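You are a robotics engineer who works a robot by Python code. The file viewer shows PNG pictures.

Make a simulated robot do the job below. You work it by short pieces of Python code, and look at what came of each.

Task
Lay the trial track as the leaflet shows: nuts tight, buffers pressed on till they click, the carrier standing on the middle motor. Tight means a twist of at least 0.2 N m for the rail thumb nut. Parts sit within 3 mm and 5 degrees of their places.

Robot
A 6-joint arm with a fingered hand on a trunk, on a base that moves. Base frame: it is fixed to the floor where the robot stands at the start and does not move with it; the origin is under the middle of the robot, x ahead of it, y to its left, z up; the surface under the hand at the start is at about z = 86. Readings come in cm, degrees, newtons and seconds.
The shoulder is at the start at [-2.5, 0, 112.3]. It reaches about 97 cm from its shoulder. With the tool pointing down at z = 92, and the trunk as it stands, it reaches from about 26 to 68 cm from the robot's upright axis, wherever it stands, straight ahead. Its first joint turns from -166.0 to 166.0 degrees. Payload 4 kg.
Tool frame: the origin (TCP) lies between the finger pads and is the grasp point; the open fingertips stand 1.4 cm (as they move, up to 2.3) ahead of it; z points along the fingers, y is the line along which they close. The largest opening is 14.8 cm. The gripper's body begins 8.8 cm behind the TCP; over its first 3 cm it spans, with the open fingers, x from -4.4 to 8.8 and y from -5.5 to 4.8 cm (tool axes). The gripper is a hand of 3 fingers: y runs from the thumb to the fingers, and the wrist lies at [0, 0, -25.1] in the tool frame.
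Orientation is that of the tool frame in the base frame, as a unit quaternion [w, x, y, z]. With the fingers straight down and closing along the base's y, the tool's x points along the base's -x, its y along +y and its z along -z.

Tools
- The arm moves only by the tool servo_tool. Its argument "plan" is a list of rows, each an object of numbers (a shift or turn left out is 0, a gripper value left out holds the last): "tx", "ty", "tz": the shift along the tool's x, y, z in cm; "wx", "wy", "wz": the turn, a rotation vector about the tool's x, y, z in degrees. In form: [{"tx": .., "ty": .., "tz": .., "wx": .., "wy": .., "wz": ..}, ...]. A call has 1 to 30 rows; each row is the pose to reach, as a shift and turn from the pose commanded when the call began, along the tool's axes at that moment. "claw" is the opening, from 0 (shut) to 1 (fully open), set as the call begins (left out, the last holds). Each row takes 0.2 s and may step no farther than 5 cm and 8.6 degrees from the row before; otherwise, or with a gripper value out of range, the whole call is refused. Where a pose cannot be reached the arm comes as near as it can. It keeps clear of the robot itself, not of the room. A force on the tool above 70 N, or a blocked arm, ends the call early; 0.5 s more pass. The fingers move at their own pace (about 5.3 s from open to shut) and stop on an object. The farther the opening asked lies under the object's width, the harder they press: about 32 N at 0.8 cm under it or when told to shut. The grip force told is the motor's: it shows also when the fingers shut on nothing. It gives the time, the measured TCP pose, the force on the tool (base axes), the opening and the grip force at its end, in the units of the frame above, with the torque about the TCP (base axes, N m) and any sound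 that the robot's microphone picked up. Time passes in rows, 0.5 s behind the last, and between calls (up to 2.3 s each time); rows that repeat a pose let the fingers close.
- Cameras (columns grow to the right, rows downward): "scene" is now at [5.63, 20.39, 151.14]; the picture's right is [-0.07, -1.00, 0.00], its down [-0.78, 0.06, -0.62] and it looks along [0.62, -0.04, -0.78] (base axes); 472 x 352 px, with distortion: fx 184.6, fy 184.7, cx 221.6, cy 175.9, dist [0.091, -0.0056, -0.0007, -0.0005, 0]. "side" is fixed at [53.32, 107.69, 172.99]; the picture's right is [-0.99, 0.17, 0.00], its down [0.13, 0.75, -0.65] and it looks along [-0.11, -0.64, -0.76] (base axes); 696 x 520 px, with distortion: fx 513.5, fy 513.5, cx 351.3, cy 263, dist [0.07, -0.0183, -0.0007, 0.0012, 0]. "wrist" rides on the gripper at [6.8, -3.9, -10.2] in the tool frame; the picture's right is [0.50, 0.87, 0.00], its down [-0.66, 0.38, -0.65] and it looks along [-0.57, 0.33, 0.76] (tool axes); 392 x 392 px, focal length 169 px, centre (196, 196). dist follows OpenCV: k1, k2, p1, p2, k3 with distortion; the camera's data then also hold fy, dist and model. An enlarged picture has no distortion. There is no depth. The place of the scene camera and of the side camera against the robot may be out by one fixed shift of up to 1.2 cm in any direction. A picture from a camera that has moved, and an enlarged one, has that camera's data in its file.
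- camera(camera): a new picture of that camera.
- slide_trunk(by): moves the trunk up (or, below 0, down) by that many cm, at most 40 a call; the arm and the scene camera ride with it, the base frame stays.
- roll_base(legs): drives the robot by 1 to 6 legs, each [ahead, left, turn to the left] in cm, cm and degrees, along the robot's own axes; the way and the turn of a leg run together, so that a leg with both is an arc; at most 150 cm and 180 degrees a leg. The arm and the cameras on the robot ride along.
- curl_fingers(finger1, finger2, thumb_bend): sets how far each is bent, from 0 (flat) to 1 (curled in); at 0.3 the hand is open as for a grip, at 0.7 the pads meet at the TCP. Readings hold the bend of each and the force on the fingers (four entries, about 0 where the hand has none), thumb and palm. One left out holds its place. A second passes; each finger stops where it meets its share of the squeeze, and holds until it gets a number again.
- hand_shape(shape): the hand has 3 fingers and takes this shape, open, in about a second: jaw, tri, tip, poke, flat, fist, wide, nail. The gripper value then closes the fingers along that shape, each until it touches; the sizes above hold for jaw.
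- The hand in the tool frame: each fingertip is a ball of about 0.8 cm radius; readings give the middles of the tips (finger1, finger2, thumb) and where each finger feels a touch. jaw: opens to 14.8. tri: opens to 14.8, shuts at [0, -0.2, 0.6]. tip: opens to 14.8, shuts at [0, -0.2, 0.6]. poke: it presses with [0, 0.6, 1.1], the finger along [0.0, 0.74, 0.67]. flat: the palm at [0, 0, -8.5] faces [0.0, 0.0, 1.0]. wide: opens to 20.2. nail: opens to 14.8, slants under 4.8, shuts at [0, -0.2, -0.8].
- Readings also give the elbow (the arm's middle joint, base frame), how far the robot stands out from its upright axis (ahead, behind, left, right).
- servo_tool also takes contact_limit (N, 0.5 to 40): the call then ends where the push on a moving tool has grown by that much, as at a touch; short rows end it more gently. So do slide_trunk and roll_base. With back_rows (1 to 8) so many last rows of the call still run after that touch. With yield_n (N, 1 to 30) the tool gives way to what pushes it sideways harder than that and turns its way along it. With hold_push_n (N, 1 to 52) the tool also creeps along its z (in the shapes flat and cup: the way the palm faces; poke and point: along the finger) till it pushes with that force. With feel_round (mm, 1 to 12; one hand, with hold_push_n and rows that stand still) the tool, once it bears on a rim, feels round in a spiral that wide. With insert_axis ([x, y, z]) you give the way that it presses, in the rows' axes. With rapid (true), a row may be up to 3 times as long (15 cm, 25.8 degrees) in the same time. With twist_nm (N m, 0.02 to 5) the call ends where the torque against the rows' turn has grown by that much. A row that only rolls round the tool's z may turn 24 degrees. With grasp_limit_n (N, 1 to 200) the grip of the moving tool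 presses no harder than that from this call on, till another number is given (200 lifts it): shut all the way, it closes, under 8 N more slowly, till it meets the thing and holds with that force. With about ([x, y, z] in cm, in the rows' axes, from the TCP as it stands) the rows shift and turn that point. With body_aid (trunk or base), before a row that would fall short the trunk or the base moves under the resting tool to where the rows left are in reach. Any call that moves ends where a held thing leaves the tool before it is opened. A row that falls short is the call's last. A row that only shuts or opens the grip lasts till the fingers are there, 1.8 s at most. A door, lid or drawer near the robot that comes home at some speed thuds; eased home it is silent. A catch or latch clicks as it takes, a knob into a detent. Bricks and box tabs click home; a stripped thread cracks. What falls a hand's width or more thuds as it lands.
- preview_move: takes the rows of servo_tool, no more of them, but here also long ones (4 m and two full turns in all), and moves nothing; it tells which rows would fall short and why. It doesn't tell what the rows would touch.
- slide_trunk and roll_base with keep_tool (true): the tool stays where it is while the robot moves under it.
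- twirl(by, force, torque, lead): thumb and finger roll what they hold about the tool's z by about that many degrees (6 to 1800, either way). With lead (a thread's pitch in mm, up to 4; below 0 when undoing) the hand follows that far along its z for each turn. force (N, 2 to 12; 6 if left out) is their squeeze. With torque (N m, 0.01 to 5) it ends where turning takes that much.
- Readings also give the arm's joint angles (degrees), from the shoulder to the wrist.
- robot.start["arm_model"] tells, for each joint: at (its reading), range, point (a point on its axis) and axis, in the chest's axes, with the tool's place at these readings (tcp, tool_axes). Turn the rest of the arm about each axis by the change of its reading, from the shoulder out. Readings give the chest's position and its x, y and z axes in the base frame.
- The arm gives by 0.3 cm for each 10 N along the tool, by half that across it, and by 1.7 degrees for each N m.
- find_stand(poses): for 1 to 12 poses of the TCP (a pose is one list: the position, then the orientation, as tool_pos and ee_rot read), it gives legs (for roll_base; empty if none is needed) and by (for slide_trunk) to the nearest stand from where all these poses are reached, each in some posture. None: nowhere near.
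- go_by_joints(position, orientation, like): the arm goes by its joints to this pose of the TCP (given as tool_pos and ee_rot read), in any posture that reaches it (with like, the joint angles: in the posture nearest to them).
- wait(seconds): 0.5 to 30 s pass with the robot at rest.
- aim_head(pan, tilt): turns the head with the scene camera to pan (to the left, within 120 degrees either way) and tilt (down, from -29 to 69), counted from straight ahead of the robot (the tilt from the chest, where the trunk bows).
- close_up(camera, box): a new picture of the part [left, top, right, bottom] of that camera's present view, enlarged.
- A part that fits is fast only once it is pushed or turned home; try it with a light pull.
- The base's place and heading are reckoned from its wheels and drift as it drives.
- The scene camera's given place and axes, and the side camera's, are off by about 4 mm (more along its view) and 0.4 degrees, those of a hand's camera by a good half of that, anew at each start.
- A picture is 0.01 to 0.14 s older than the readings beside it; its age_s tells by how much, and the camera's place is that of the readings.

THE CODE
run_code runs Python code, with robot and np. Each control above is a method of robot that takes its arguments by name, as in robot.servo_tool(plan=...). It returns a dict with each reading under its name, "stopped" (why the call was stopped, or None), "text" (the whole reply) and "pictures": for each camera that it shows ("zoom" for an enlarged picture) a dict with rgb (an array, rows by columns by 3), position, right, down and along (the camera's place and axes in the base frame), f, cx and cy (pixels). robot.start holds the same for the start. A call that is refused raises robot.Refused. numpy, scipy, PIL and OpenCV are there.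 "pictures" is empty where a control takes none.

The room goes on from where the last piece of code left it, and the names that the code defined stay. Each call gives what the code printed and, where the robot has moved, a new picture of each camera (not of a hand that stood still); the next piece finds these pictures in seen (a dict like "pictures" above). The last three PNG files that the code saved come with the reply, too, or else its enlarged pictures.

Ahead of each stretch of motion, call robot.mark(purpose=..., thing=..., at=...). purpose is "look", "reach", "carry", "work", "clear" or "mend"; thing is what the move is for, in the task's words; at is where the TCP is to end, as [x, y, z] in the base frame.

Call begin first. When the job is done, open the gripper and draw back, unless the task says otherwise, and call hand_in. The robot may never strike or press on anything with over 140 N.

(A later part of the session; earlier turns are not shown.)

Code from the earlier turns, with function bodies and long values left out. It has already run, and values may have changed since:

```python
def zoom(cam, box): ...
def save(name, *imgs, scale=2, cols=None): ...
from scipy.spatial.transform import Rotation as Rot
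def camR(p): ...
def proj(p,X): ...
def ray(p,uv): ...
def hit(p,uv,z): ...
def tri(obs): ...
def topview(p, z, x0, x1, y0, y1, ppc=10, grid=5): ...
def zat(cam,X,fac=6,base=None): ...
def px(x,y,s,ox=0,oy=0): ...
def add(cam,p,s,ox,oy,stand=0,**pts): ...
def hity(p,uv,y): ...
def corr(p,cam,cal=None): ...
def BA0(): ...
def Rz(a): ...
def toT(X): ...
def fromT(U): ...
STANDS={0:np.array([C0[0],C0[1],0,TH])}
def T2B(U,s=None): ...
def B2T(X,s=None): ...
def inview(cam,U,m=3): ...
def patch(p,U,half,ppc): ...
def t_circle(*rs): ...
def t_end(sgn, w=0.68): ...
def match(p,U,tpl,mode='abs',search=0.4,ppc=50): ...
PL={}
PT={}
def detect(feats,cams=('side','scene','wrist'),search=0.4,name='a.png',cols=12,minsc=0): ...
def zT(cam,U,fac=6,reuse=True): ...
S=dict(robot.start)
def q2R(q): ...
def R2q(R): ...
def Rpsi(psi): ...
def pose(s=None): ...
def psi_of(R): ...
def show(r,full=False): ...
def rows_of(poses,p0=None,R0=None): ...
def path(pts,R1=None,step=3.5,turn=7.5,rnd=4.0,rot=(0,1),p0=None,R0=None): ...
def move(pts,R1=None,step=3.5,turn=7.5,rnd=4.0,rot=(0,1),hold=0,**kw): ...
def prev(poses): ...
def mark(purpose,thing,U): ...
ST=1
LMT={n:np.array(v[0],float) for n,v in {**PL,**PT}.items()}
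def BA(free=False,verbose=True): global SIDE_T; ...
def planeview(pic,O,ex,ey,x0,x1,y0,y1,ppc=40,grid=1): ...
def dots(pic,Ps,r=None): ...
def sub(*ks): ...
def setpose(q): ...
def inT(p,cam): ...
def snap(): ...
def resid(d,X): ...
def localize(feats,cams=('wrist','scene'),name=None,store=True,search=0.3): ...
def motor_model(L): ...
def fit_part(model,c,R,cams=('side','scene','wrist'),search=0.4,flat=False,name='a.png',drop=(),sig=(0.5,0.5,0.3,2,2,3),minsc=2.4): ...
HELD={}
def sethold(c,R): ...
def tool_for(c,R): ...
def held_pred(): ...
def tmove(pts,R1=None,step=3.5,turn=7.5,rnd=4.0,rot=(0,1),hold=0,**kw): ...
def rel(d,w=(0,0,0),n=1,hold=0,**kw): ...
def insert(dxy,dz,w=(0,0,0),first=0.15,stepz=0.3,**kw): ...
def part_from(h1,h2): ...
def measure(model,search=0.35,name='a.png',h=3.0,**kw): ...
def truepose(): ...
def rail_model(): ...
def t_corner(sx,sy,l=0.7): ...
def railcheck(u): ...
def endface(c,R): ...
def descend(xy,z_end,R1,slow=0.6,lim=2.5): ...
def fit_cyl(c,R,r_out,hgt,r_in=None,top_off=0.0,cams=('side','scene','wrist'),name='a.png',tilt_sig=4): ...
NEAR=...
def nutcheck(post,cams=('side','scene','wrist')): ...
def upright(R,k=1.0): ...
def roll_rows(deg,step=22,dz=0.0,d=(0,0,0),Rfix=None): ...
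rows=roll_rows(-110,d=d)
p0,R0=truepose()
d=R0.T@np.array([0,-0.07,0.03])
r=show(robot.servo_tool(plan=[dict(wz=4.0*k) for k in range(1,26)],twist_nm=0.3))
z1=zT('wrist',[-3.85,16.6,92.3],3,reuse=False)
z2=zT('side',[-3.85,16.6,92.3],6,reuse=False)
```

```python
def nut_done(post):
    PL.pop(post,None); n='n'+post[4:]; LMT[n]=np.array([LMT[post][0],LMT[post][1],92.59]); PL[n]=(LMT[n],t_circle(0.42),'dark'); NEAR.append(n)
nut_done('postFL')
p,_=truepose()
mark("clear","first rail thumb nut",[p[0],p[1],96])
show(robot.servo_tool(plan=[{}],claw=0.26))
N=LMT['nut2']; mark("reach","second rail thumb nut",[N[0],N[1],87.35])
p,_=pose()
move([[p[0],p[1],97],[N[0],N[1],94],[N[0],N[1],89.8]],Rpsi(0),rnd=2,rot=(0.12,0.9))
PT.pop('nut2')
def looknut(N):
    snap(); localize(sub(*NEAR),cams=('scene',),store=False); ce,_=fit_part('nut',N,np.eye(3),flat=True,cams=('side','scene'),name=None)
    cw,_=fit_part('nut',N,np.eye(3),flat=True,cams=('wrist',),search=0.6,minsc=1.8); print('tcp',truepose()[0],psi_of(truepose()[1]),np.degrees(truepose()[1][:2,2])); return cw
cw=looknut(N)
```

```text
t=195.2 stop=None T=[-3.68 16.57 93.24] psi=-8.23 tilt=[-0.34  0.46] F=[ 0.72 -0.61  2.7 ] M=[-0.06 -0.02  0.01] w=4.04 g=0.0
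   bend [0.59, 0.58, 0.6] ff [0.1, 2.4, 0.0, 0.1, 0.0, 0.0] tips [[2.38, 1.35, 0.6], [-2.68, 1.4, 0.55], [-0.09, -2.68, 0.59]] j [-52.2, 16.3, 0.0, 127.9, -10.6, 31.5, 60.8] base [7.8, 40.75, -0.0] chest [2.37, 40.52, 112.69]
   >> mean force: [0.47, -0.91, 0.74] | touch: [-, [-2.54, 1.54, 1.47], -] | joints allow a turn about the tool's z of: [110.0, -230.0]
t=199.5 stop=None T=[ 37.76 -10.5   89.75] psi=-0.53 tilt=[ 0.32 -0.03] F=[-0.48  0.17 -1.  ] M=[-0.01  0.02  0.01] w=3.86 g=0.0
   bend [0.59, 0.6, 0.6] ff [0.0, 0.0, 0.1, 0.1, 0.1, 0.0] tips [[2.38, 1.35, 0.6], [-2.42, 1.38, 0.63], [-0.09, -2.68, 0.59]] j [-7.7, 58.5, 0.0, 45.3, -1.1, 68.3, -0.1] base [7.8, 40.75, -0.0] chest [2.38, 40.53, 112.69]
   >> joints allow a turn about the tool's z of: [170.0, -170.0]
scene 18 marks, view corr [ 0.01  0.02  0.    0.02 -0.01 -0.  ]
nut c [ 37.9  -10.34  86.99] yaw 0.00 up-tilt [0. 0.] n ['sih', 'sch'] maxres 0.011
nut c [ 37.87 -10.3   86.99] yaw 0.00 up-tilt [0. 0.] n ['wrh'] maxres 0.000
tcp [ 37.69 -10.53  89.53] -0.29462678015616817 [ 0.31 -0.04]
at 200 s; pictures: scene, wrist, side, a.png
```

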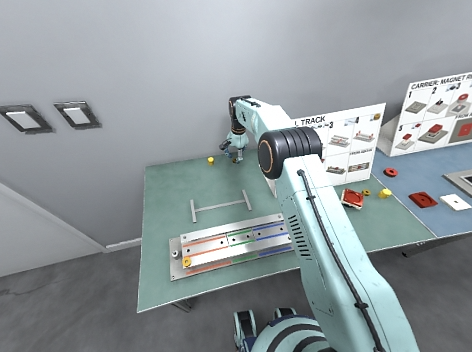

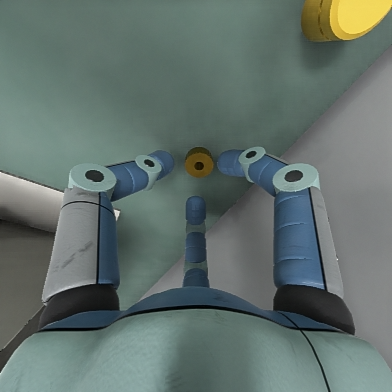

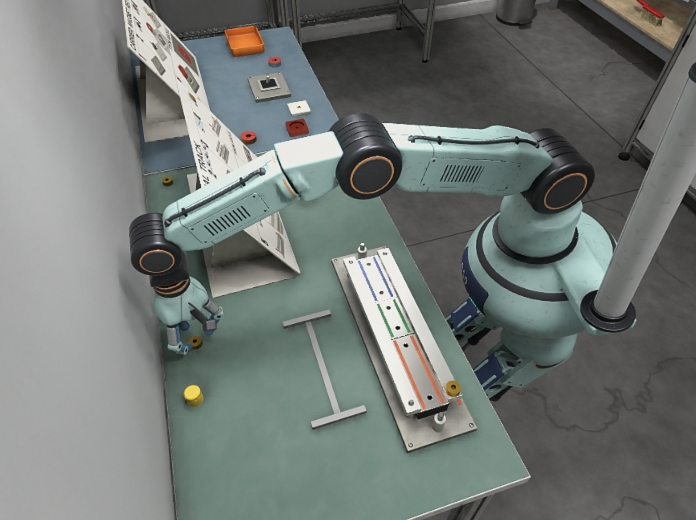

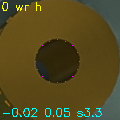

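```python
AM=robot.start['arm_model']; J0=np.array(AM['at']); AP=np.array(AM['point']); AA=np.array(AM['axis'])
def fk(j):
    R=np.eye(3); t=np.zeros(3); F=[]
    for i in range(7):
        if np.linalg.norm(AA[i])>0:
            Ri=Rot.from_rotvec(np.radians(j[i]-J0[i])*AA[i]/np.linalg.norm(AA[i])).as_matrix(); t=t+R@(AP[i]-Ri@AP[i]); R=R@Ri
        F.append((R.copy(),t.copy()))
    return F
def chestT(s=None):
    s=s or S; return B2T(s['chest position']),Rz(-STANDS[ST][3])@np.array(s['chest axes']).T
def armpts(j,ch):
    F=fk(j); o,C=ch
    pts=np.array([o+C@(F[i][0]@AP[i]+F[i][1]) for i in range(7)]); axs=np.array([C@F[i][0]@AA[i] for i in range(7)])
    return pts,axs,o+C@(F[6][0]@np.array(AM['tcp'])+F[6][1]),C@F[6][0]@np.array(AM['tool_axes']).T
pts,axs,tcp,Rt_=armpts(S['joint angles'],chestT()); print(pts,axs,tcp,B2T(S['elbow']),B2T([*S['robot x, y, heading'][:2],0]))
W=pts[5]; fx=-axs[4]; side_=axs[5]; dn=np.cross(side_,fx); dn*=-np.sign(dn[2])
zs=zT('side',W+fx*10,2.5,reuse=False); zc=zT('scene',W+fx*8,3.5,reuse=False)
save('a.png',planeview(zs,W+side_*3,fx,dn,-8,30,-9,10,ppc=25,grid=2),planeview(zs,W,fx,side_,-8,30,-9,10,ppc=25,grid=2),planeview(zc,W+side_*3,fx,dn,-8,30,-9,10,ppc=25,grid=2),planeview(zc,W,fx,side_,-8,30,-9,10,ppc=25,grid=2),cols=2,scale=1)
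for z in(zs,zc):
    for s in(0,10): d=W+fx*s-z['position']; print('view dir (along,side,down)',d@fx,d@side_,d@dn)
```

```text
[[-33.75  -8.89  95.83]
 [-31.52  -9.23 112.43]
 [-21.25  -9.49 116.97]
 [  4.26 -10.06 124.08]
 [ 15.94 -10.25 123.56]
 [ 37.81 -10.47 114.97]
 [ 37.83 -10.47 107.96]] [[-0.13  0.02 -0.99]
 [ 0.02  1.    0.02]
 [ 0.    0.    0.  ]
 [ 0.02  1.    0.02]
 [ 0.93 -0.01 -0.37]
 [ 0.01  1.    0.  ]
 [ 0.    0.   -1.  ]] [ 37.91 -10.47  89.9 ] [  4.2  -10.11 124.05] [-29.07  -9.38   0.15]
view dir (along,side,down) -33.32117539766034 -60.84145514339156 49.86350402183616
view dir (along,side,down) -23.3211421734086 -60.841041631385814 49.86350402183616
view dir (along,side,down) -68.22968001845054 -19.489018202093007 12.838918665889857
view dir (along,side,down) -58.229646794198786 -19.488604690087268 12.838918665889862
at 200 s; pictures: a.png
```

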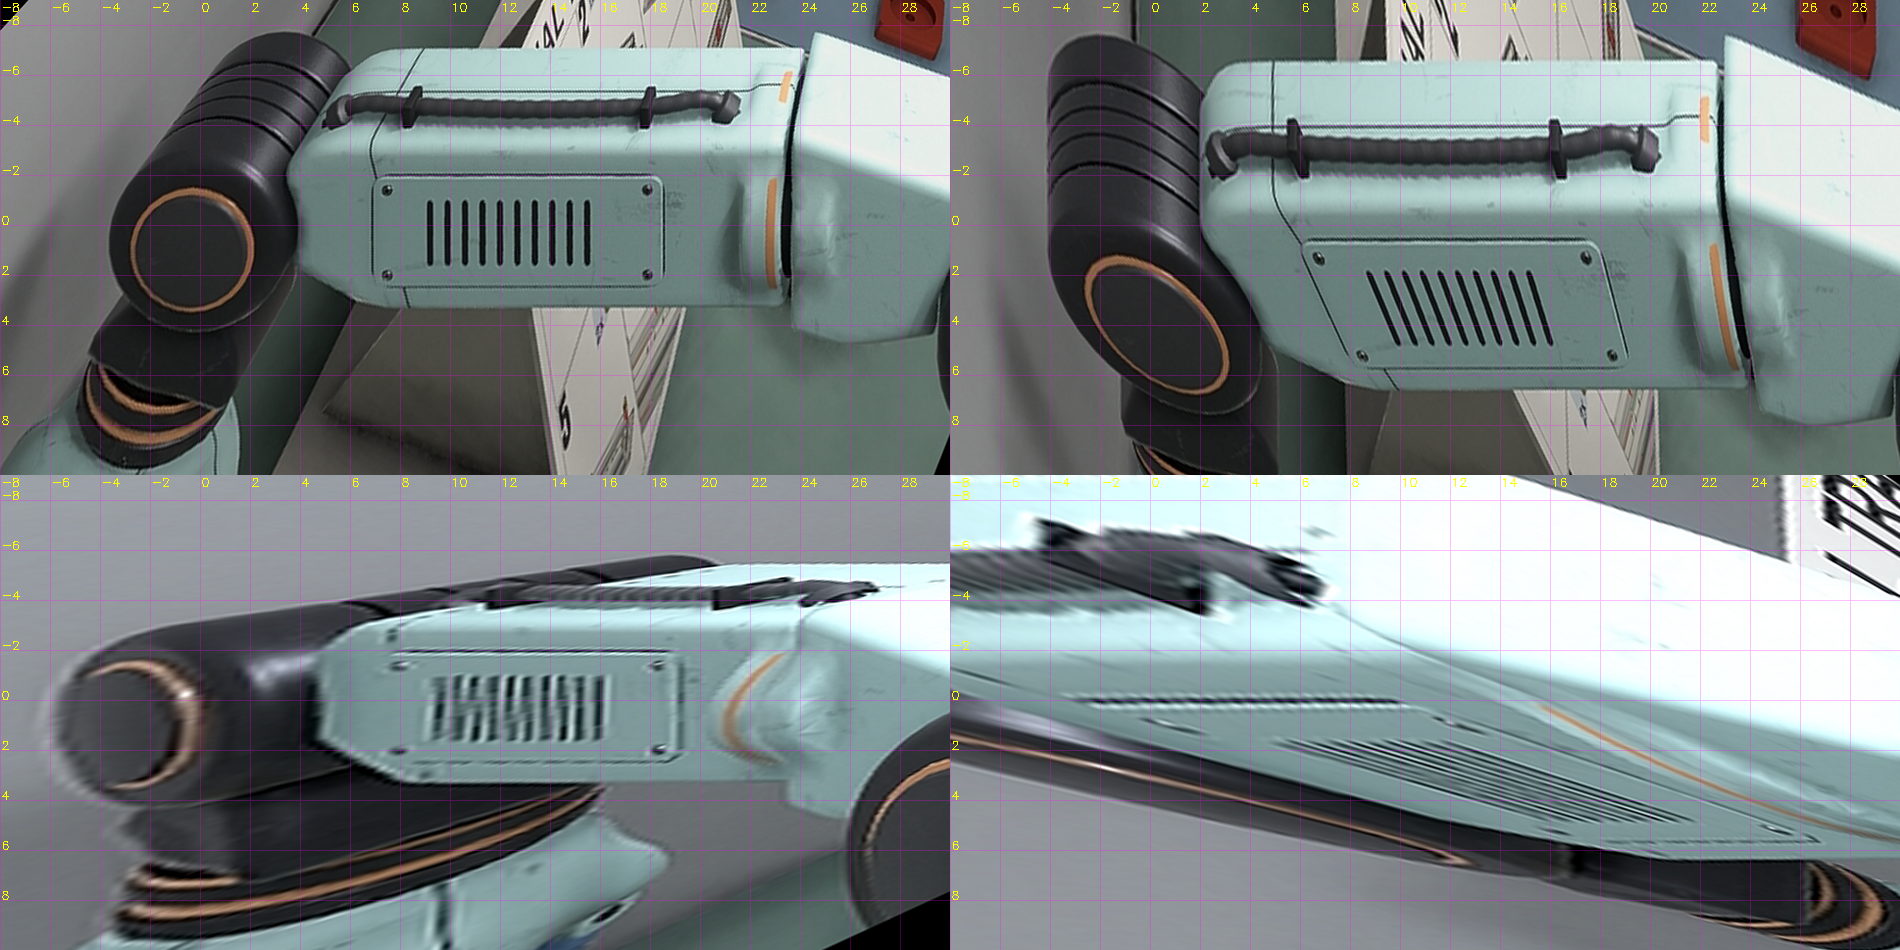

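```python
def picknut(cw,psi):
    descend(cw[:2],87.12,Rpsi(psi))
    snap(); c,R=fit_part('nut',cw,np.eye(3),flat=True,cams=('wrist',),name=None,minsc=1.8); sethold(c,R); print(truepose()[0])
    assert np.abs(HELD['t'][:2]).max()<0.4 and truepose()[0][2]<87.6
    show(robot.servo_tool(plan=[{}],claw=0.0,grasp_limit_n=8))
    assert min(S['finger forces'][0],S['finger forces'][1],S['finger forces'][4])>3.5
    snap(); c,R=fit_part('nut',cw,np.eye(3),flat=True,cams=('wrist',),name=None,minsc=1.8); sethold(c,R)
picknut(cw,0)
Pst=LMT['postBL']; Rt=Rpsi(178); pt=Pst+[0,0,1.2+0.7]-Rt@HELD['t']; p,_=truepose()
mark("carry","second rail thumb nut",pt-[0,0,0.96])
tmove([[p[0],p[1],96],[pt[0],pt[1],96.5],pt],Rt,rnd=3.0,step=3.5,turn=8.4,rot=(0.16,0.97))
c2,R2=nutcheck('postBL')
```

```text
t=201.6 stop=stopped in row 6: the force on the tool changed by as much as was asked; the commanded pose now lies on the row's line, as far along as the tool got T=[ 37.91 -10.24  87.73] psi=0.11 tilt=[-0.4   0.11] F=[-0.4  -0.65  0.5 ] M=[-0.02  0.    0.  ] w=3.87 g=0.0
   bend [0.6, 0.6, 0.6] ff [0.0, 0.3, 0.0, 0.0, 0.1, 0.0] tips [[2.35, 1.29, 0.63], [-2.3, 1.32, 0.63], [-0.09, -2.68, 0.59]] j [-7.9, 61.4, 0.0, 43.2, -1.1, 68.1, -0.5] base [7.8, 40.75, -0.0] chest [2.36, 40.53, 112.69]
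   >> joints allow a turn about the tool's z of: [170.0, -170.0] | stopped in row 6: the force on the tool changed by as much as was asked; the commanded pose now lies on the row's line, as far along as the tool got
nut c [ 37.87 -10.23  86.99] yaw 0.00 up-tilt [0. 0.] n ['wrh'] maxres 0.000
held at [-0.11  0.    0.43]
[ 37.87 -10.12  87.42]
t=202.9 stop=None T=[ 37.91 -10.24  87.72] psi=0.11 tilt=[-0.4   0.11] F=[0.26 0.37 0.  ] M=[-0.01  0.02  0.01] w=1.98 g=5.7
   bend [0.65, 0.65, 0.65] ff [4.5, 5.3, 0.0, 0.0, 5.7, 0.1] tips [[1.49, 0.94, 0.54], [-1.63, 0.96, 0.69], [-0.03, -1.55, 0.66]] j [-7.9, 61.4, 0.0, 43.2, -1.1, 68.1, -0.5] base [7.8, 40.75, -0.0] chest [2.37, 40.53, 112.69]
   >> mean force: [-0.36, -0.04, 0.93] | touch: [[0.86, 0.72, 0.51], [-1.06, 0.65, 0.6], [-0.18, -1.05, 0.66]] | joints allow a turn about the tool's z of: [170.0, -170.0]
nut c [ 37.92 -10.27  86.99] yaw 0.00 up-tilt [0. 0.] n ['wrh'] maxres 0.000
held at [-0.14  0.06  0.43]
t=209.2 stop=None T=[ 4.1  16.49 94.75] psi=177.60 tilt=[-0.4   0.12] F=[-0.15  0.33 -0.8 ] M=[-0.03  0.   -0.01] w=2.0 g=8.6
   bend [0.66, 0.65, 0.65] ff [6.1, 8.2, 0.0, 0.0, 6.8, 0.0] tips [[1.33, 0.88, 0.51], [-1.56, 0.88, 0.52], [0.0, -1.6, 0.43]] j [-45.4, 20.2, 0.0, 115.8, -8.2, 39.0, -134.7] base [7.79, 40.75, -0.0] chest [2.38, 40.54, 112.69]
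   >> touch: [[0.95, 0.86, 0.46], [-1.16, 0.55, 0.53], [-0.1, -0.93, 0.45]] | joints allow a turn about the tool's z of: [300.0, -30.0]
wrist 3 marks, view corr [ 0.12  0.04 -0.09 -0.03  0.    0.03]
scene 16 marks, view corr [ 0.01  0.03 -0.02  0.04 -0.01  0.01]
cyl top [ 3.87 16.58 94.1 ] up-tilt [1.43 0.19] bottom [ 3.84 16.57 92.9 ]
held at [-0.18  0.11  0.43]
bottom - stud tip [-0.01 -0.03  0.74] tcp [ 3.98 16.39 94.53] tool tilt [-0.56  0.04]
at 209 s; pictures: scene, wrist, side, a.png
```

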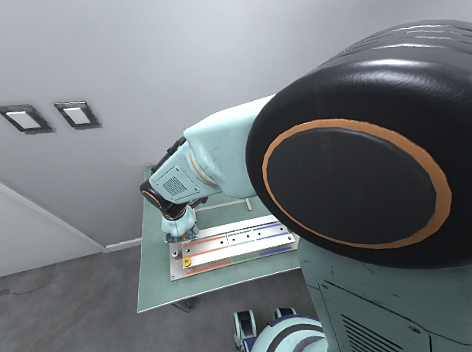

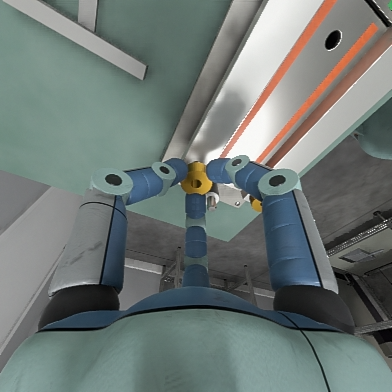

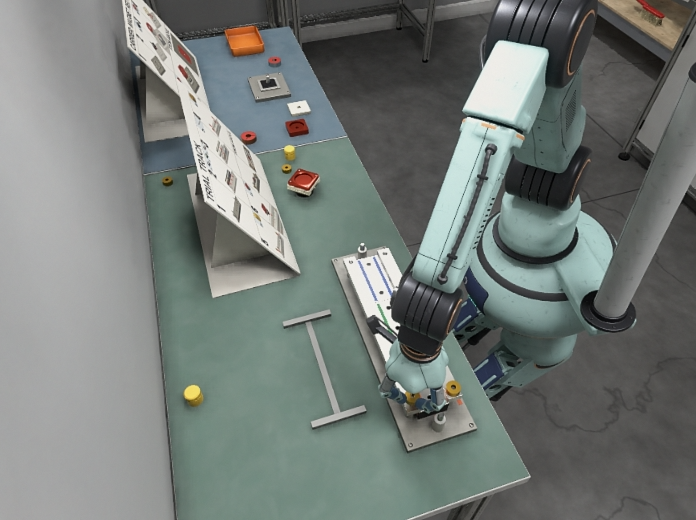

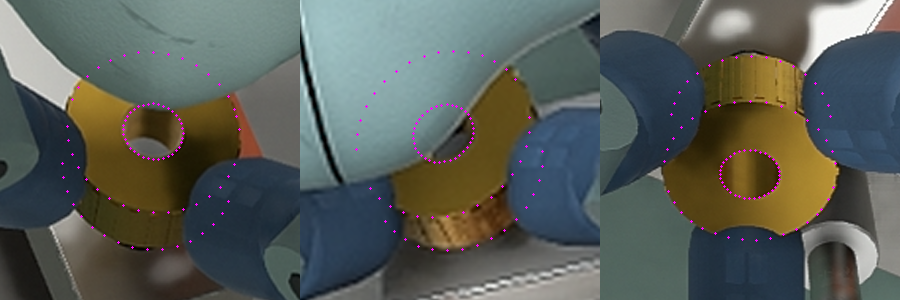

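```python
def seat(c,R,post):
    b=c-1.2*R[:,2]; e=LMT[post]-b
    insert(e[:2],-e[2]+0.6,first=min(0.25,-e[2]-0.1),stepz=0.18,contact_limit=3)
    return nutcheck(post)
c2,R2=seat(c2,R2,'postBL')
```

```text
t=211.2 stop=stopped in row 8: the force on the tool changed by as much as was asked; the commanded pose now lies on the row's line, as far along as the tool got T=[ 4.08 16.5  93.87] psi=177.60 tilt=[-0.4   0.12] F=[-0.69  0.1  -2.2 ] M=[0.02 0.01 0.01] w=1.99 g=7.7
   bend [0.66, 0.65, 0.65] ff [5.8, 7.8, 0.0, 0.1, 6.4, 0.0] tips [[1.33, 0.88, 0.51], [-1.56, 0.88, 0.52], [0.0, -1.6, 0.43]] j [-45.3, 21.4, 0.0, 116.1, -8.5, 37.6, -134.4] base [7.8, 40.75, -0.0] chest [2.37, 40.54, 112.69]
   >> touch: [[0.91, 0.69, 0.52], [-1.08, 0.55, 0.51], [-0.05, -0.96, 0.51]] | joints allow a turn about the tool's z of: [300.0, -30.0] | stopped in row 8: the force on the tool changed by as much as was asked; the commanded pose now lies on the row's line, as far along as the tool got
wrist 3 marks, view corr [ 0.17 -0.03 -0.05 -0.01  0.06 -0.03]
scene 15 marks, view corr [-0.    0.03 -0.02  0.03 -0.01  0.  ]
cyl top [ 3.85 16.6  93.1 ] up-tilt [1.25 0.12] bottom [ 3.82 16.6  91.9 ]
held at [-0.16  0.1   0.42]
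bottom - stud tip [-0.02  0.   -0.26] tcp [ 3.95 16.44 93.52] tool tilt [-0.52  0.07]
at 211 s; pictures: scene, wrist, side, a.png
```

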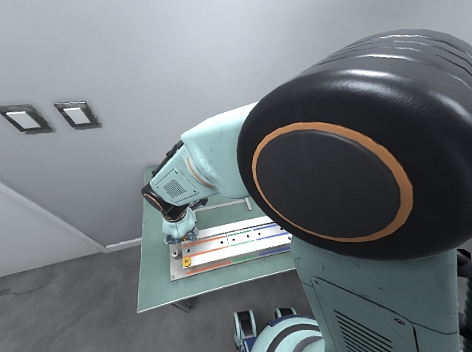

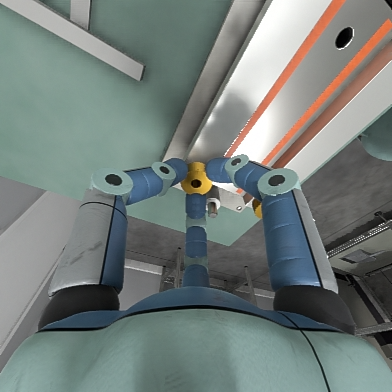

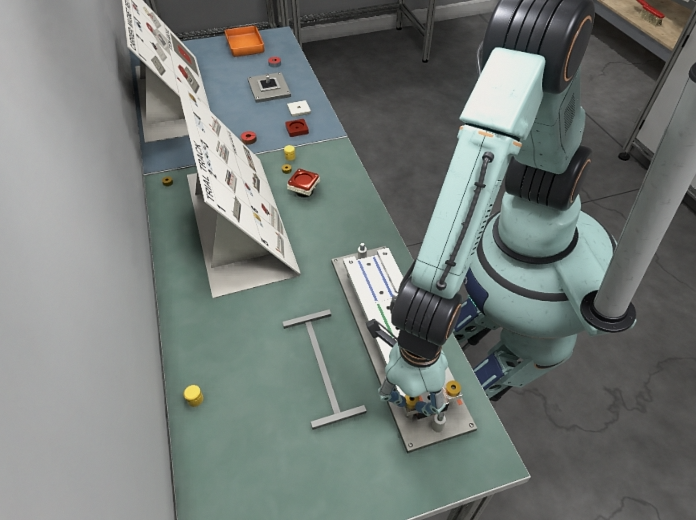

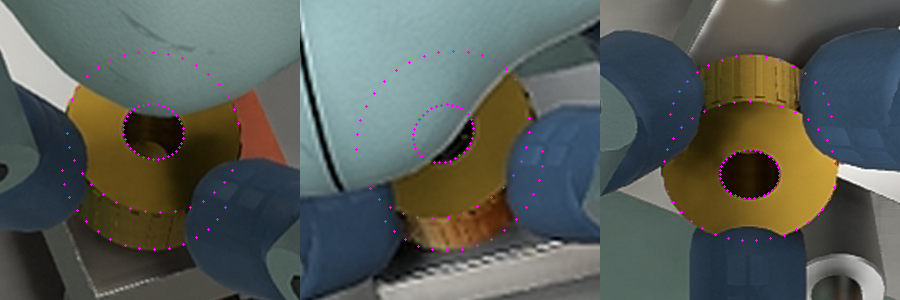

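```python
mark("work","second rail thumb nut",[3.85,16.6,93.05])
def stroke(deg,pre=0.0,about=None,twist=0.15,step=20):
    rows=roll_rows(deg,step=step,dz=0.125*deg/360)
    for r_ in rows: r_['tz']=round(r_['tz']+pre,3)
    kw=dict(about=[float(x) for x in about]) if about is not None else {}
    return show(robot.servo_tool(plan=rows,twist_nm=twist,**kw))
stroke(290,pre=0.08,about=HELD['t'],step=16)
c2,R2=nutcheck('postBL')
```

```text
t=215.8 stop=None T=[ 4.08 16.57 93.59] psi=-112.45 tilt=[0.09 0.33] F=[-3.26  1.2   0.2 ] M=[0.   0.02 0.01] w=1.91 g=8.0
   bend [0.66, 0.65, 0.65] ff [5.0, 9.2, 0.0, 0.0, 5.5, 0.0] tips [[1.33, 0.88, 0.51], [-1.56, 0.88, 0.52], [-0.04, -1.64, 0.53]] j [-45.4, 21.5, 0.0, 116.2, -8.7, 37.0, 155.9] base [7.79, 40.75, -0.0] chest [2.34, 40.54, 112.69]
   >> touch: [[0.82, 0.75, 0.49], [-1.22, 0.58, 0.49], [-0.09, -1.11, 0.7]] | joints allow a turn about the tool's z of: [10.0, -320.0]
wrist 5 marks, view corr [ 0.19  0.09  0.08 -0.09  0.07 -0.08]
scene 16 marks, view corr [-0.   -0.   -0.02  0.    0.   -0.  ]
cyl top [ 3.88 16.6  93.03] up-tilt [-0.2  0.1] bottom [ 3.88 16.6  91.83]
held at [-0.18  0.05  0.39]
bottom - stud tip [ 0.04  0.   -0.33] tcp [ 4.07 16.58 93.42] tool tilt [-0.09  0.17]
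at 216 s; pictures: scene, wrist, side, a.png
```

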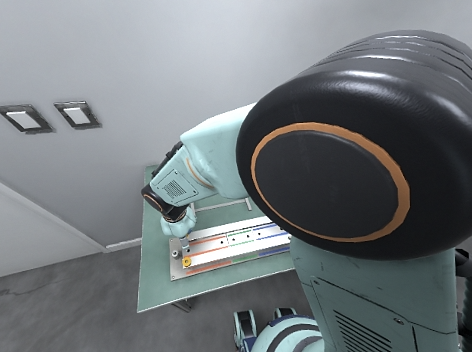

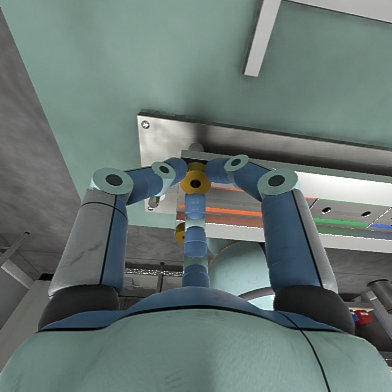

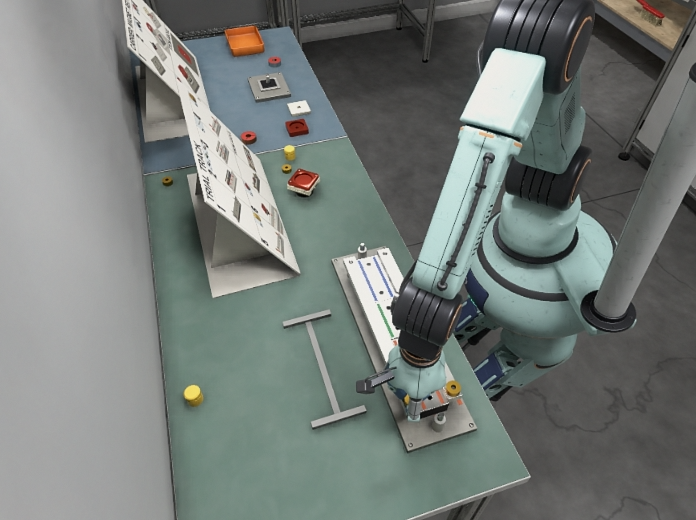

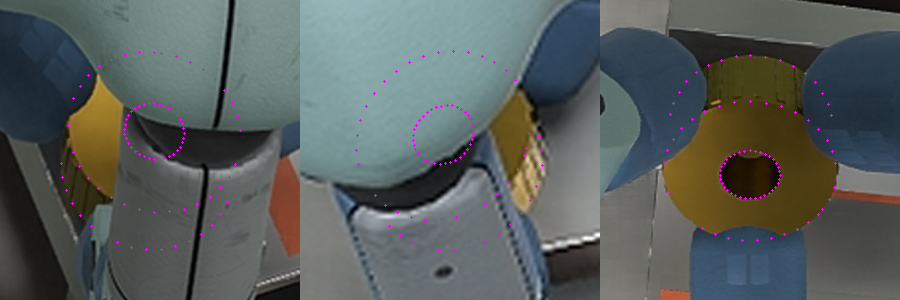

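```python
def unwind(post,ztcp,j7=-155):
    show(robot.servo_tool(plan=[{}],claw=0.22))
    snap(); localize(sub(*[n for n in NEAR if n!=post]),cams=('wrist',),store=False)
    p0,R0=truepose(); d=R0.T@(np.array([LMT[post][0],LMT[post][1],ztcp])-p0); print('tcp',p0,'shift',d); assert np.abs(d).max()<0.6
    show(robot.servo_tool(plan=roll_rows(j7-S['joint angles'][6],step=23,d=d)))
def regrip(n=8):
    show(robot.servo_tool(plan=[{}],claw=0.0,grasp_limit_n=n))
unwind('postBL',93.02+0.25)
c2,R2=nutcheck('postBL')
```

```text
t=216.7 stop=None T=[ 4.29 16.6  93.62] psi=-112.23 tilt=[0.09 0.33] F=[-0.1  -0.69 -0.3 ] M=[ 0.01 -0.01  0.  ] w=3.33 g=0.1
   bend [0.62, 0.61, 0.61] ff [0.0, 0.0, 0.0, 0.1, 0.0, 0.1] tips [[2.06, 1.22, 0.41], [-2.21, 1.32, 0.58], [-0.04, -2.43, 0.57]] j [-45.3, 21.5, 0.0, 116.1, -8.8, 37.0, 155.7] base [7.8, 40.75, -0.0] chest [2.37, 40.53, 112.69]
   >> mean force: [-1.54, 0.19, 0.22] | joints allow a turn about the tool's z of: [10.0, -320.0]
wrist 5 marks, view corr [ 0.03  0.01 -0.02  0.11  0.03  0.13]
tcp [ 4.18 16.57 93.42] shift [-0.32  0.1   0.15]
t=220.3 stop=None T=[ 3.81 16.59 93.54] psi=-161.33 tilt=[-0.42  0.21] F=[-0.36 -1.06  1.4 ] M=[-0.02 -0.01 -0.03] w=3.22 g=0.0
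   bend [0.61, 0.61, 0.61] ff [0.1, 0.0, 0.0, 0.0, 0.0, 0.0] tips [[2.09, 1.18, 0.53], [-2.09, 1.2, 0.68], [-0.04, -2.43, 0.57]] j [-45.5, 21.4, 0.0, 116.6, -8.6, 37.0, -155.1] base [7.8, 40.75, -0.0] chest [2.37, 40.55, 112.69]
   >> joints allow a turn about the tool's z of: [320.0, -10.0]
wrist 4 marks, view corr [ 0.15 -0.   -0.06 -0.01  0.07 -0.01]
scene 15 marks, view corr [ 0.    0.01 -0.01  0.01 -0.01  0.01]
cyl top [ 3.85 16.6  93.  ] up-tilt [0.64 0.23] bottom [ 3.84 16.6  91.8 ]
held at [-0.03 -0.14  0.3 ]
bottom - stud tip [-0.01 -0.   -0.36] tcp [ 3.73 16.53 93.3 ] tool tilt [-0.42  0.09]
at 220 s; pictures: scene, wrist, side, a.png
```

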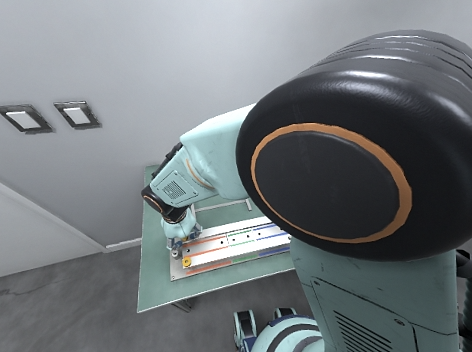

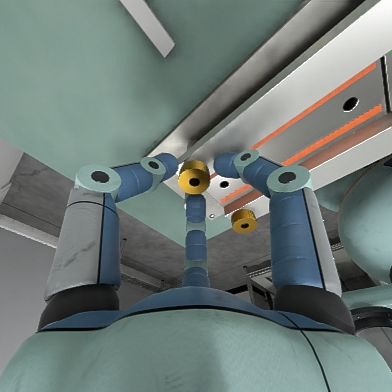

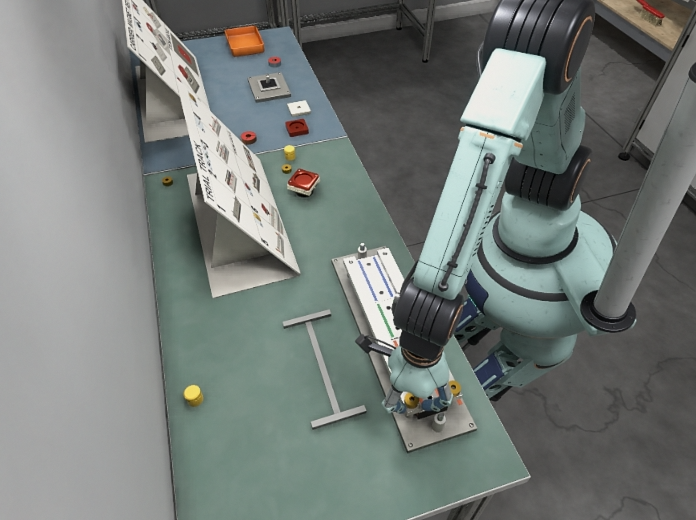

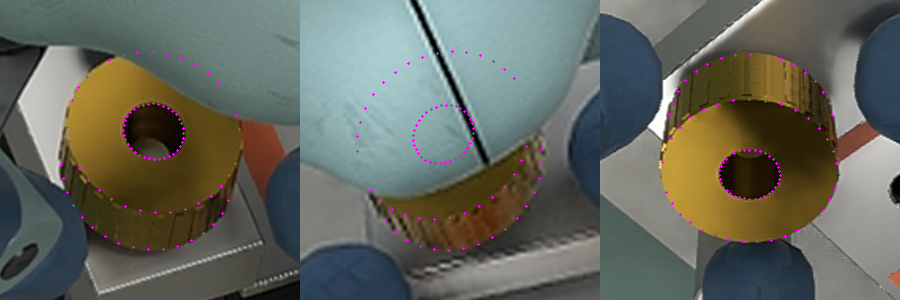

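```python
def show(r,full=False):
    S.update({k:v for k,v in r.items() if k!='pictures'})
    p,R=pose(); Rt=Rz(-STANDS[ST][3]); ff=S['finger forces']
    known=set(robot.start.keys())|{"joints allow a turn about the tool's z",'mean force'}
    ex=[l[:75] for l in r['text'].split('\n') if l.split(':')[0] not in known]
    print(f"t={S['time_s']} T={p} psi={psi_of(R):.1f} tilt={np.degrees(R[:2,2]).round(1)} F={(Rt@np.array(S['wrist_force'])).round(1)} M={Rt@np.array(S['wrist_torque'])} w={S['width']} ff={[ff[0],ff[1],ff[4]]} j7={S['joint angles'][6]}",' | '.join(ex))
    if full: print(r['text'])
    return r
def unwind(post,ztcp,j7=-155,gain=0.7):
    show(robot.servo_tool(plan=[{}],claw=0.22))
    snap(); localize(sub(*[n for n in NEAR if n!=post]),cams=('wrist',),store=False)
    p0,R0=truepose(); d=R0.T@((np.array([LMT[post][0],LMT[post][1],ztcp])-p0)*[gain,gain,1]); print('tcp',p0,'shift',d); assert np.abs(d).max()<0.6
    show(robot.servo_tool(plan=roll_rows(j7-S['joint angles'][6],step=23,d=d)))
for zt in(93.22,93.2,93.17):
    regrip(); stroke(310)
    if S['stopped']: break
    unwind('postBL',zt)
c2,R2=nutcheck('postBL')
```

```text
t=221.4 T=[ 3.85 16.56 93.52] psi=-161.6 tilt=[-0.3  0.2] F=[0.9 0.3 0.8] M=[ 0.03 -0.02  0.02] w=1.92 ff=[5.5, 4.3, 6.4] j7=-154.8 touch: [[0.98, 0.56, 0.67], [-1.02, 0.55, 0.5], [-0.04, -1.1, 0.62]] | joints allow a turn about the tool's z of: [320.0, -10.0]
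t=225.4 T=[ 4.05 16.55 93.38] psi=-111.7 tilt=[ 0.1 -0.1] F=[ 2.5 -2.  -0.9] M=[-0.02 -0.02  0.  ] w=1.9 ff=[8.5, 6.4, 8.1] j7=156.2 touch: [[1.08, 0.48, 0.66], [-0.94, 0.47, 0.44], [0.01, -1.18, 0.67]] | joints allow a turn about the tool's z of: [10.0, -320.0]
t=226.5 T=[ 4.01 16.59 93.39] psi=-111.3 tilt=[-0.  -0.1] F=[-0.9  0.4 -0.1] M=[ 0.03 -0.    0.02] w=3.27 ff=[0.0, 0.1, 0.0] j7=155.8 joints allow a turn about the tool's z of: [10.0, -320.0]
wrist 5 marks, view corr [ 0.05  0.02 -0.1   0.05  0.04  0.03]
tcp [ 3.79 16.54 93.18] shift [ 0.02 -0.06 -0.04]
t=230.1 T=[ 3.95 16.82 93.48] psi=-160.4 tilt=[-0.3  0.1] F=[-0.4 -0.5  0.5] M=[0. 0. 0.] w=3.27 ff=[0.0, 0.0, 0.0] j7=-156.0 joints allow a turn about the tool's z of: [320.0, -10.0]
t=231.1 T=[ 3.96 16.8  93.47] psi=-160.6 tilt=[-0.3  0.1] F=[-0.5  0.3 -0.4] M=[-0.02  0.02  0.02] w=1.85 ff=[5.0, 4.7, 5.3] j7=-155.9 touch: [[1.06, 0.51, 0.58], [-1.01, 0.46, 0.68], [0.0, -1.04, 0.63]] | joints allow a turn about the tool's z of: [320.0, -10.0]
t=235.1 T=[ 3.8  16.7  93.33] psi=-110.8 tilt=[-0.2  0.1] F=[ 0.2 -2.8 -0.5] M=[-0.03 -0.02 -0.01] w=1.76 ff=[8.2, 7.6, 8.1] j7=154.7 touch: [[1.22, 0.53, 0.63], [-1.09, 0.44, 0.63], [0.11, -1.08, 0.57]] | joints allow a turn about the tool's z of: [10.0, -320.0]
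t=236.0 T=[ 3.81 16.75 93.37] psi=-110.4 tilt=[-0.3  0.1] F=[ 1.  -0.3  0.3] M=[ 0.    0.01 -0.02] w=3.1 ff=[0.0, 0.0, 0.0] j7=154.4 joints allow a turn about the tool's z of: [10.0, -320.0]
wrist 5 marks, view corr [-0.    0.08 -0.1   0.01 -0.04 -0.03]
tcp [ 3.8  16.65 93.13] shift [ 0.04  0.02 -0.07]
t=239.7 T=[ 4.01 16.71 93.19] psi=-161.4 tilt=[-0.2 -0. ] F=[0.3 1.1 0.4] M=[-0.04 -0.01  0.02] w=3.11 ff=[0.3, 0.1, 0.0] j7=-154.6 touch: [[2.07, 0.98, 1.54], -, -] | joints allow a turn about the tool's z of: [320.0, -10.0]
t=240.7 T=[ 3.98 16.71 93.16] psi=-161.2 tilt=[-0.2 -0. ] F=[-0.7  0.5 -0.5] M=[-0.04  0.02 -0.04] w=1.79 ff=[5.9, 5.8, 5.5] j7=-154.6 touch: [[1.1, 0.49, 0.56], [-0.99, 0.56, 0.6], [0.0, -1.13, 0.63]] | joints allow a turn about the tool's z of: [320.0, -10.0]
t=244.8 T=[ 4.01 16.72 93.22] psi=-111.3 tilt=[0.  0.1] F=[ 2.4  2.5 -0.2] M=[-0.01 -0.08  0.13] w=1.79 ff=[10.1, 8.5, 5.4] j7=155.5 touch: [[1.44, 0.57, 1.36], [-1.11, 0.74, 0.59], [-0.08, -1.06, 0.65]] | joints allow a turn about the tool's z of: [10.0, -320.0]
t=246.1 T=[ 3.89 16.68 93.27] psi=-111.2 tilt=[0. 0.] F=[ 1.2  0.  -0.2] M=[-0.02 -0.04  0.05] w=3.25 ff=[1.0, 0.1, 0.0] j7=155.2 touch: [[1.86, 1.54, 1.47], -, -] | joints allow a turn about the tool's z of: [10.0, -320.0]
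wrist 5 marks, view corr [ 0.14  0.07 -0.01  0.09  0.1   0.03]
tcp [ 3.86 16.58 93.02] shift [-0.01 -0.01 -0.15]
t=249.7 T=[ 3.86 16.71 93.53] psi=-161.0 tilt=[-0.1  0.2] F=[ 0.2 -0.2 -0.7] M=[0.02 0.04 0.  ] w=3.3 ff=[0.0, 0.0, 0.0] j7=-155.2 joints allow a turn about the tool's z of: [320.0, -10.0]
wrist 4 marks, view corr [ 0.1   0.01 -0.02  0.05 -0.05  0.07]
scene 13 marks, view corr [ 0.01  0.01  0.    0.01 -0.02  0.  ]
cyl top [ 3.86 16.61 92.67] up-tilt [0.64 0.4 ] bottom [ 3.85 16.6  91.47]
held at [-0.02 -0.05  0.53]
bottom - stud tip [-0.    0.   -0.69] tcp [ 3.82 16.57 93.2 ] tool tilt [-0.25  0.09]
at 250 s; pictures: scene, wrist, side, a.png
```

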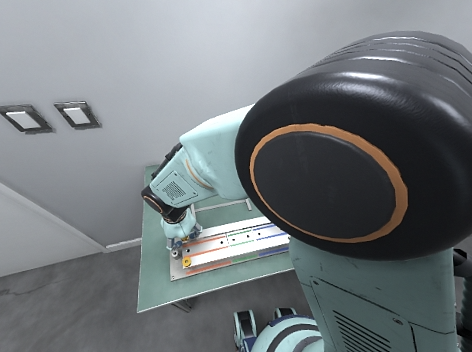

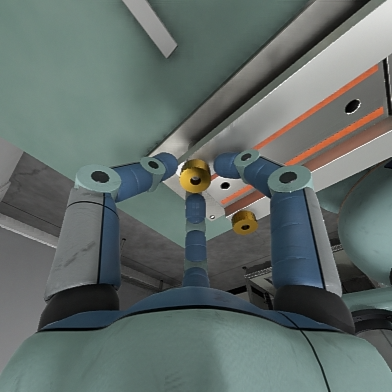

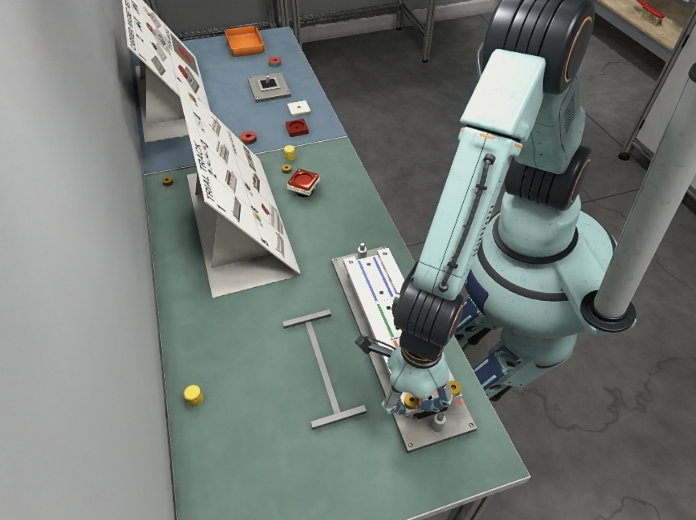

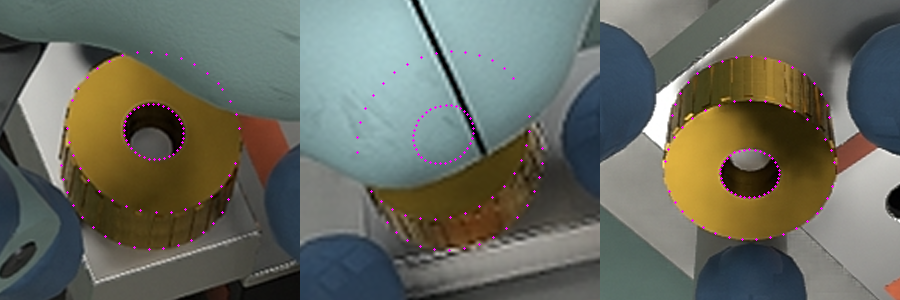

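```python
def tighten(dz,fast):
    show(robot.servo_tool(plan=[dict(tz=float(dz))]*6,claw=0.0,grasp_limit_n=20))
    a=[0]
    while len(a)<=30: a.append(a[-1]+(min(14,5*len(a)) if a[-1]<fast else 5))
    return show(robot.servo_tool(plan=[dict(wz=float(x),tz=round(min(0.04,0.125*x/360),3)) for x in a[1:]],twist_nm=0.31))
tighten(0.08,160)
snap(); z1=zT('wrist',[3.85,16.6,92.3],3,reuse=False); save('b.png',z1['rgb'],scale=1)
```

```text
t=252.5 T=[ 3.9 16.8 93.2] psi=-161.0 tilt=[-0.1  0.1] F=[-0.2  1.1 -0.5] M=[-0.01 -0.01  0.02] w=1.95 ff=[17.9, 15.9, 18.3] j7=-155.0 touch: [[1.0, 0.62, 0.52], [-0.94, 0.59, 0.57], [0.12, -1.08, 0.45]] | joints allow a turn about the tool's z of: [320.0, -10.0]
t=259.0 T=[ 3.81 16.61 93.25] psi=-54.8 tilt=[-0.1 -0. ] F=[-1.  -1.8 -0.2] M=[0.05 0.01 0.03] w=1.95 ff=[20.9, 14.9, 18.6] j7=99.0 touch: [[1.07, 0.46, 0.49], [-0.92, 0.71, 0.59], [0.08, -1.15, 0.58]] | joints allow a turn about the tool's z of: [70.0, -270.0]
at 259 s; pictures: scene, wrist, side, b.png
```

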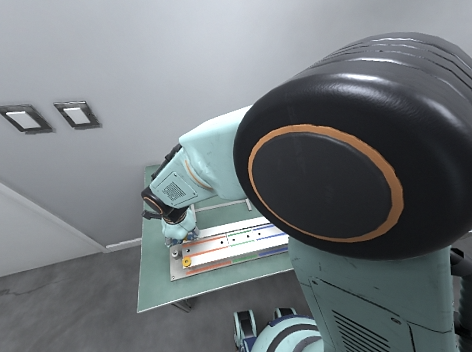

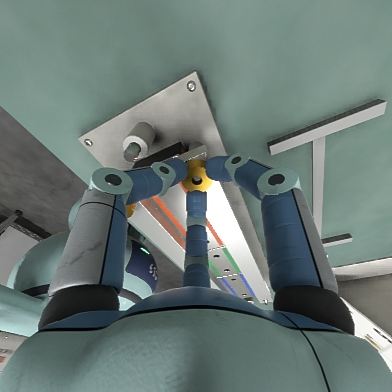

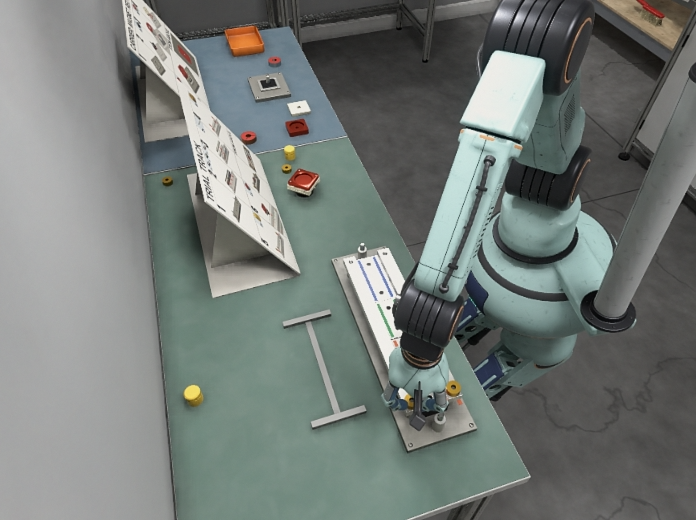

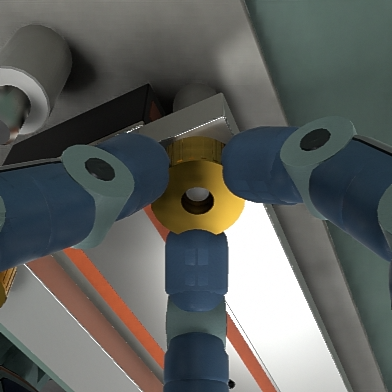

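```python
r=show(robot.servo_tool(plan=[dict(wz=4.0*k) for k in range(1,17)],twist_nm=0.29))
```

```text
t=264.4 T=[ 4.13 16.71 93.19] psi=-116.9 tilt=[-0.1  0.1] F=[ 2.7 -0.8 -0.1] M=[0.03 0.06 0.43] w=1.93 ff=[19.8, 22.5, 16.4] j7=160.6 touch: [[0.9, 0.51, 0.38], [-1.23, 0.52, 0.54], [-0.01, -0.95, 0.48]] | joints allow a turn about the tool's z of: [10.0, -330.0] | stopped in row 16: the torque grew by the amount asked; the commanded pose
at 264 s; pictures: scene, wrist, side
```

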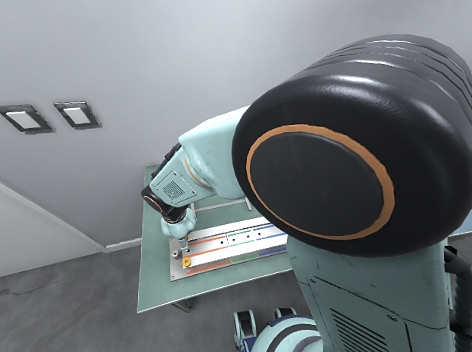

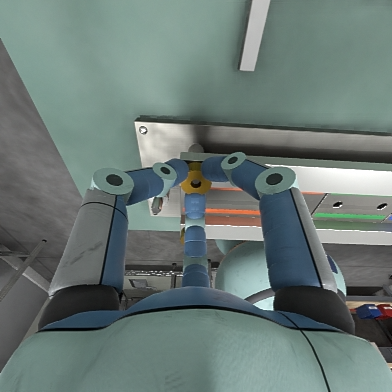

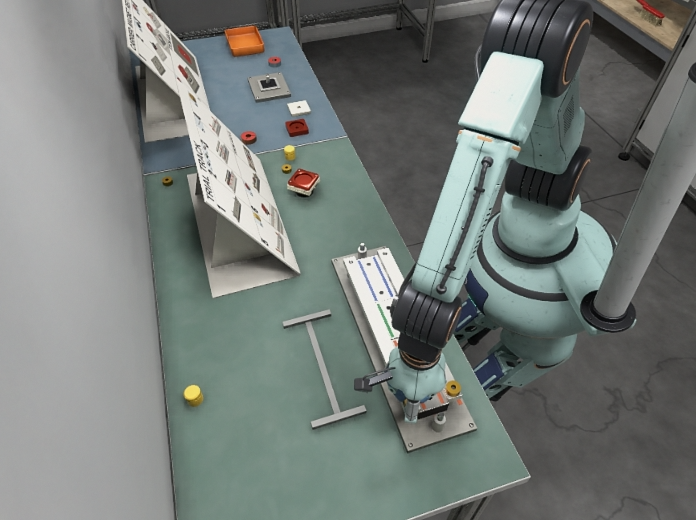

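```python
nut_done('postBL')
p,_=pose()
mark("clear","second rail thumb nut",[p[0],p[1],96])
show(robot.servo_tool(plan=[{'tz':-0.1}]*3,claw=0.26))
N=LMT['nut3']; mark("reach","third rail thumb nut",[N[0],N[1],87.35])
p,_=pose()
move([[p[0],p[1],97.5],[N[0],N[1],96.5],[N[0],N[1],90.5]],Rpsi(0),rnd=2.5,rot=(0.06,0.9),step=3.8)
PT.pop('nut3')
cw=looknut(N)
for n_ in('nFL','nBL'): fit_cyl(LMT[n_],np.eye(3),1.21,1.2,0.42,cams=('side','scene'),name=None)
```

```text
t=265.9 T=[ 4.11 16.61 93.21] psi=-117.4 tilt=[-0.1  0.1] F=[ 0.4 -0.5  0.4] M=[-0.02 -0.01  0.03] w=3.94 ff=[0.0, 0.1, 0.0] j7=161.4 joints allow a turn about the tool's z of: [10.0, -330.0]
t=271.0 T=[  8.42 -56.7   90.53] psi=-0.1 tilt=[0.  0.2] F=[ 0.5  0.  -1. ] M=[ 0.01 -0.01 -0.05] w=3.94 ff=[0.1, 0.0, 0.0] j7=-53.7 joints allow a turn about the tool's z of: [220.0, -120.0]
scene 21 marks, view corr [-0.03  0.02 -0.01  0.02  0.02  0.  ]
nut c [  8.53 -56.69  86.98] yaw 0.00 up-tilt [0. 0.] n ['sih', 'sch'] maxres 0.009
nut c [  8.43 -56.64  86.99] yaw 0.00 up-tilt [0. 0.] n ['wrh'] maxres 0.000
tcp [  8.34 -56.63  90.41] -0.012173979791045623 [0.24 0.22]
cyl top [-3.85 16.6  92.59] up-tilt [-0.08  0.39] bottom [-3.84 16.6  91.39]
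cyl top [ 3.85 16.59 92.58] up-tilt [-0.35  0.73] bottom [ 3.86 16.58 91.38]
at 271 s; pictures: scene, wrist, side, a.png
```

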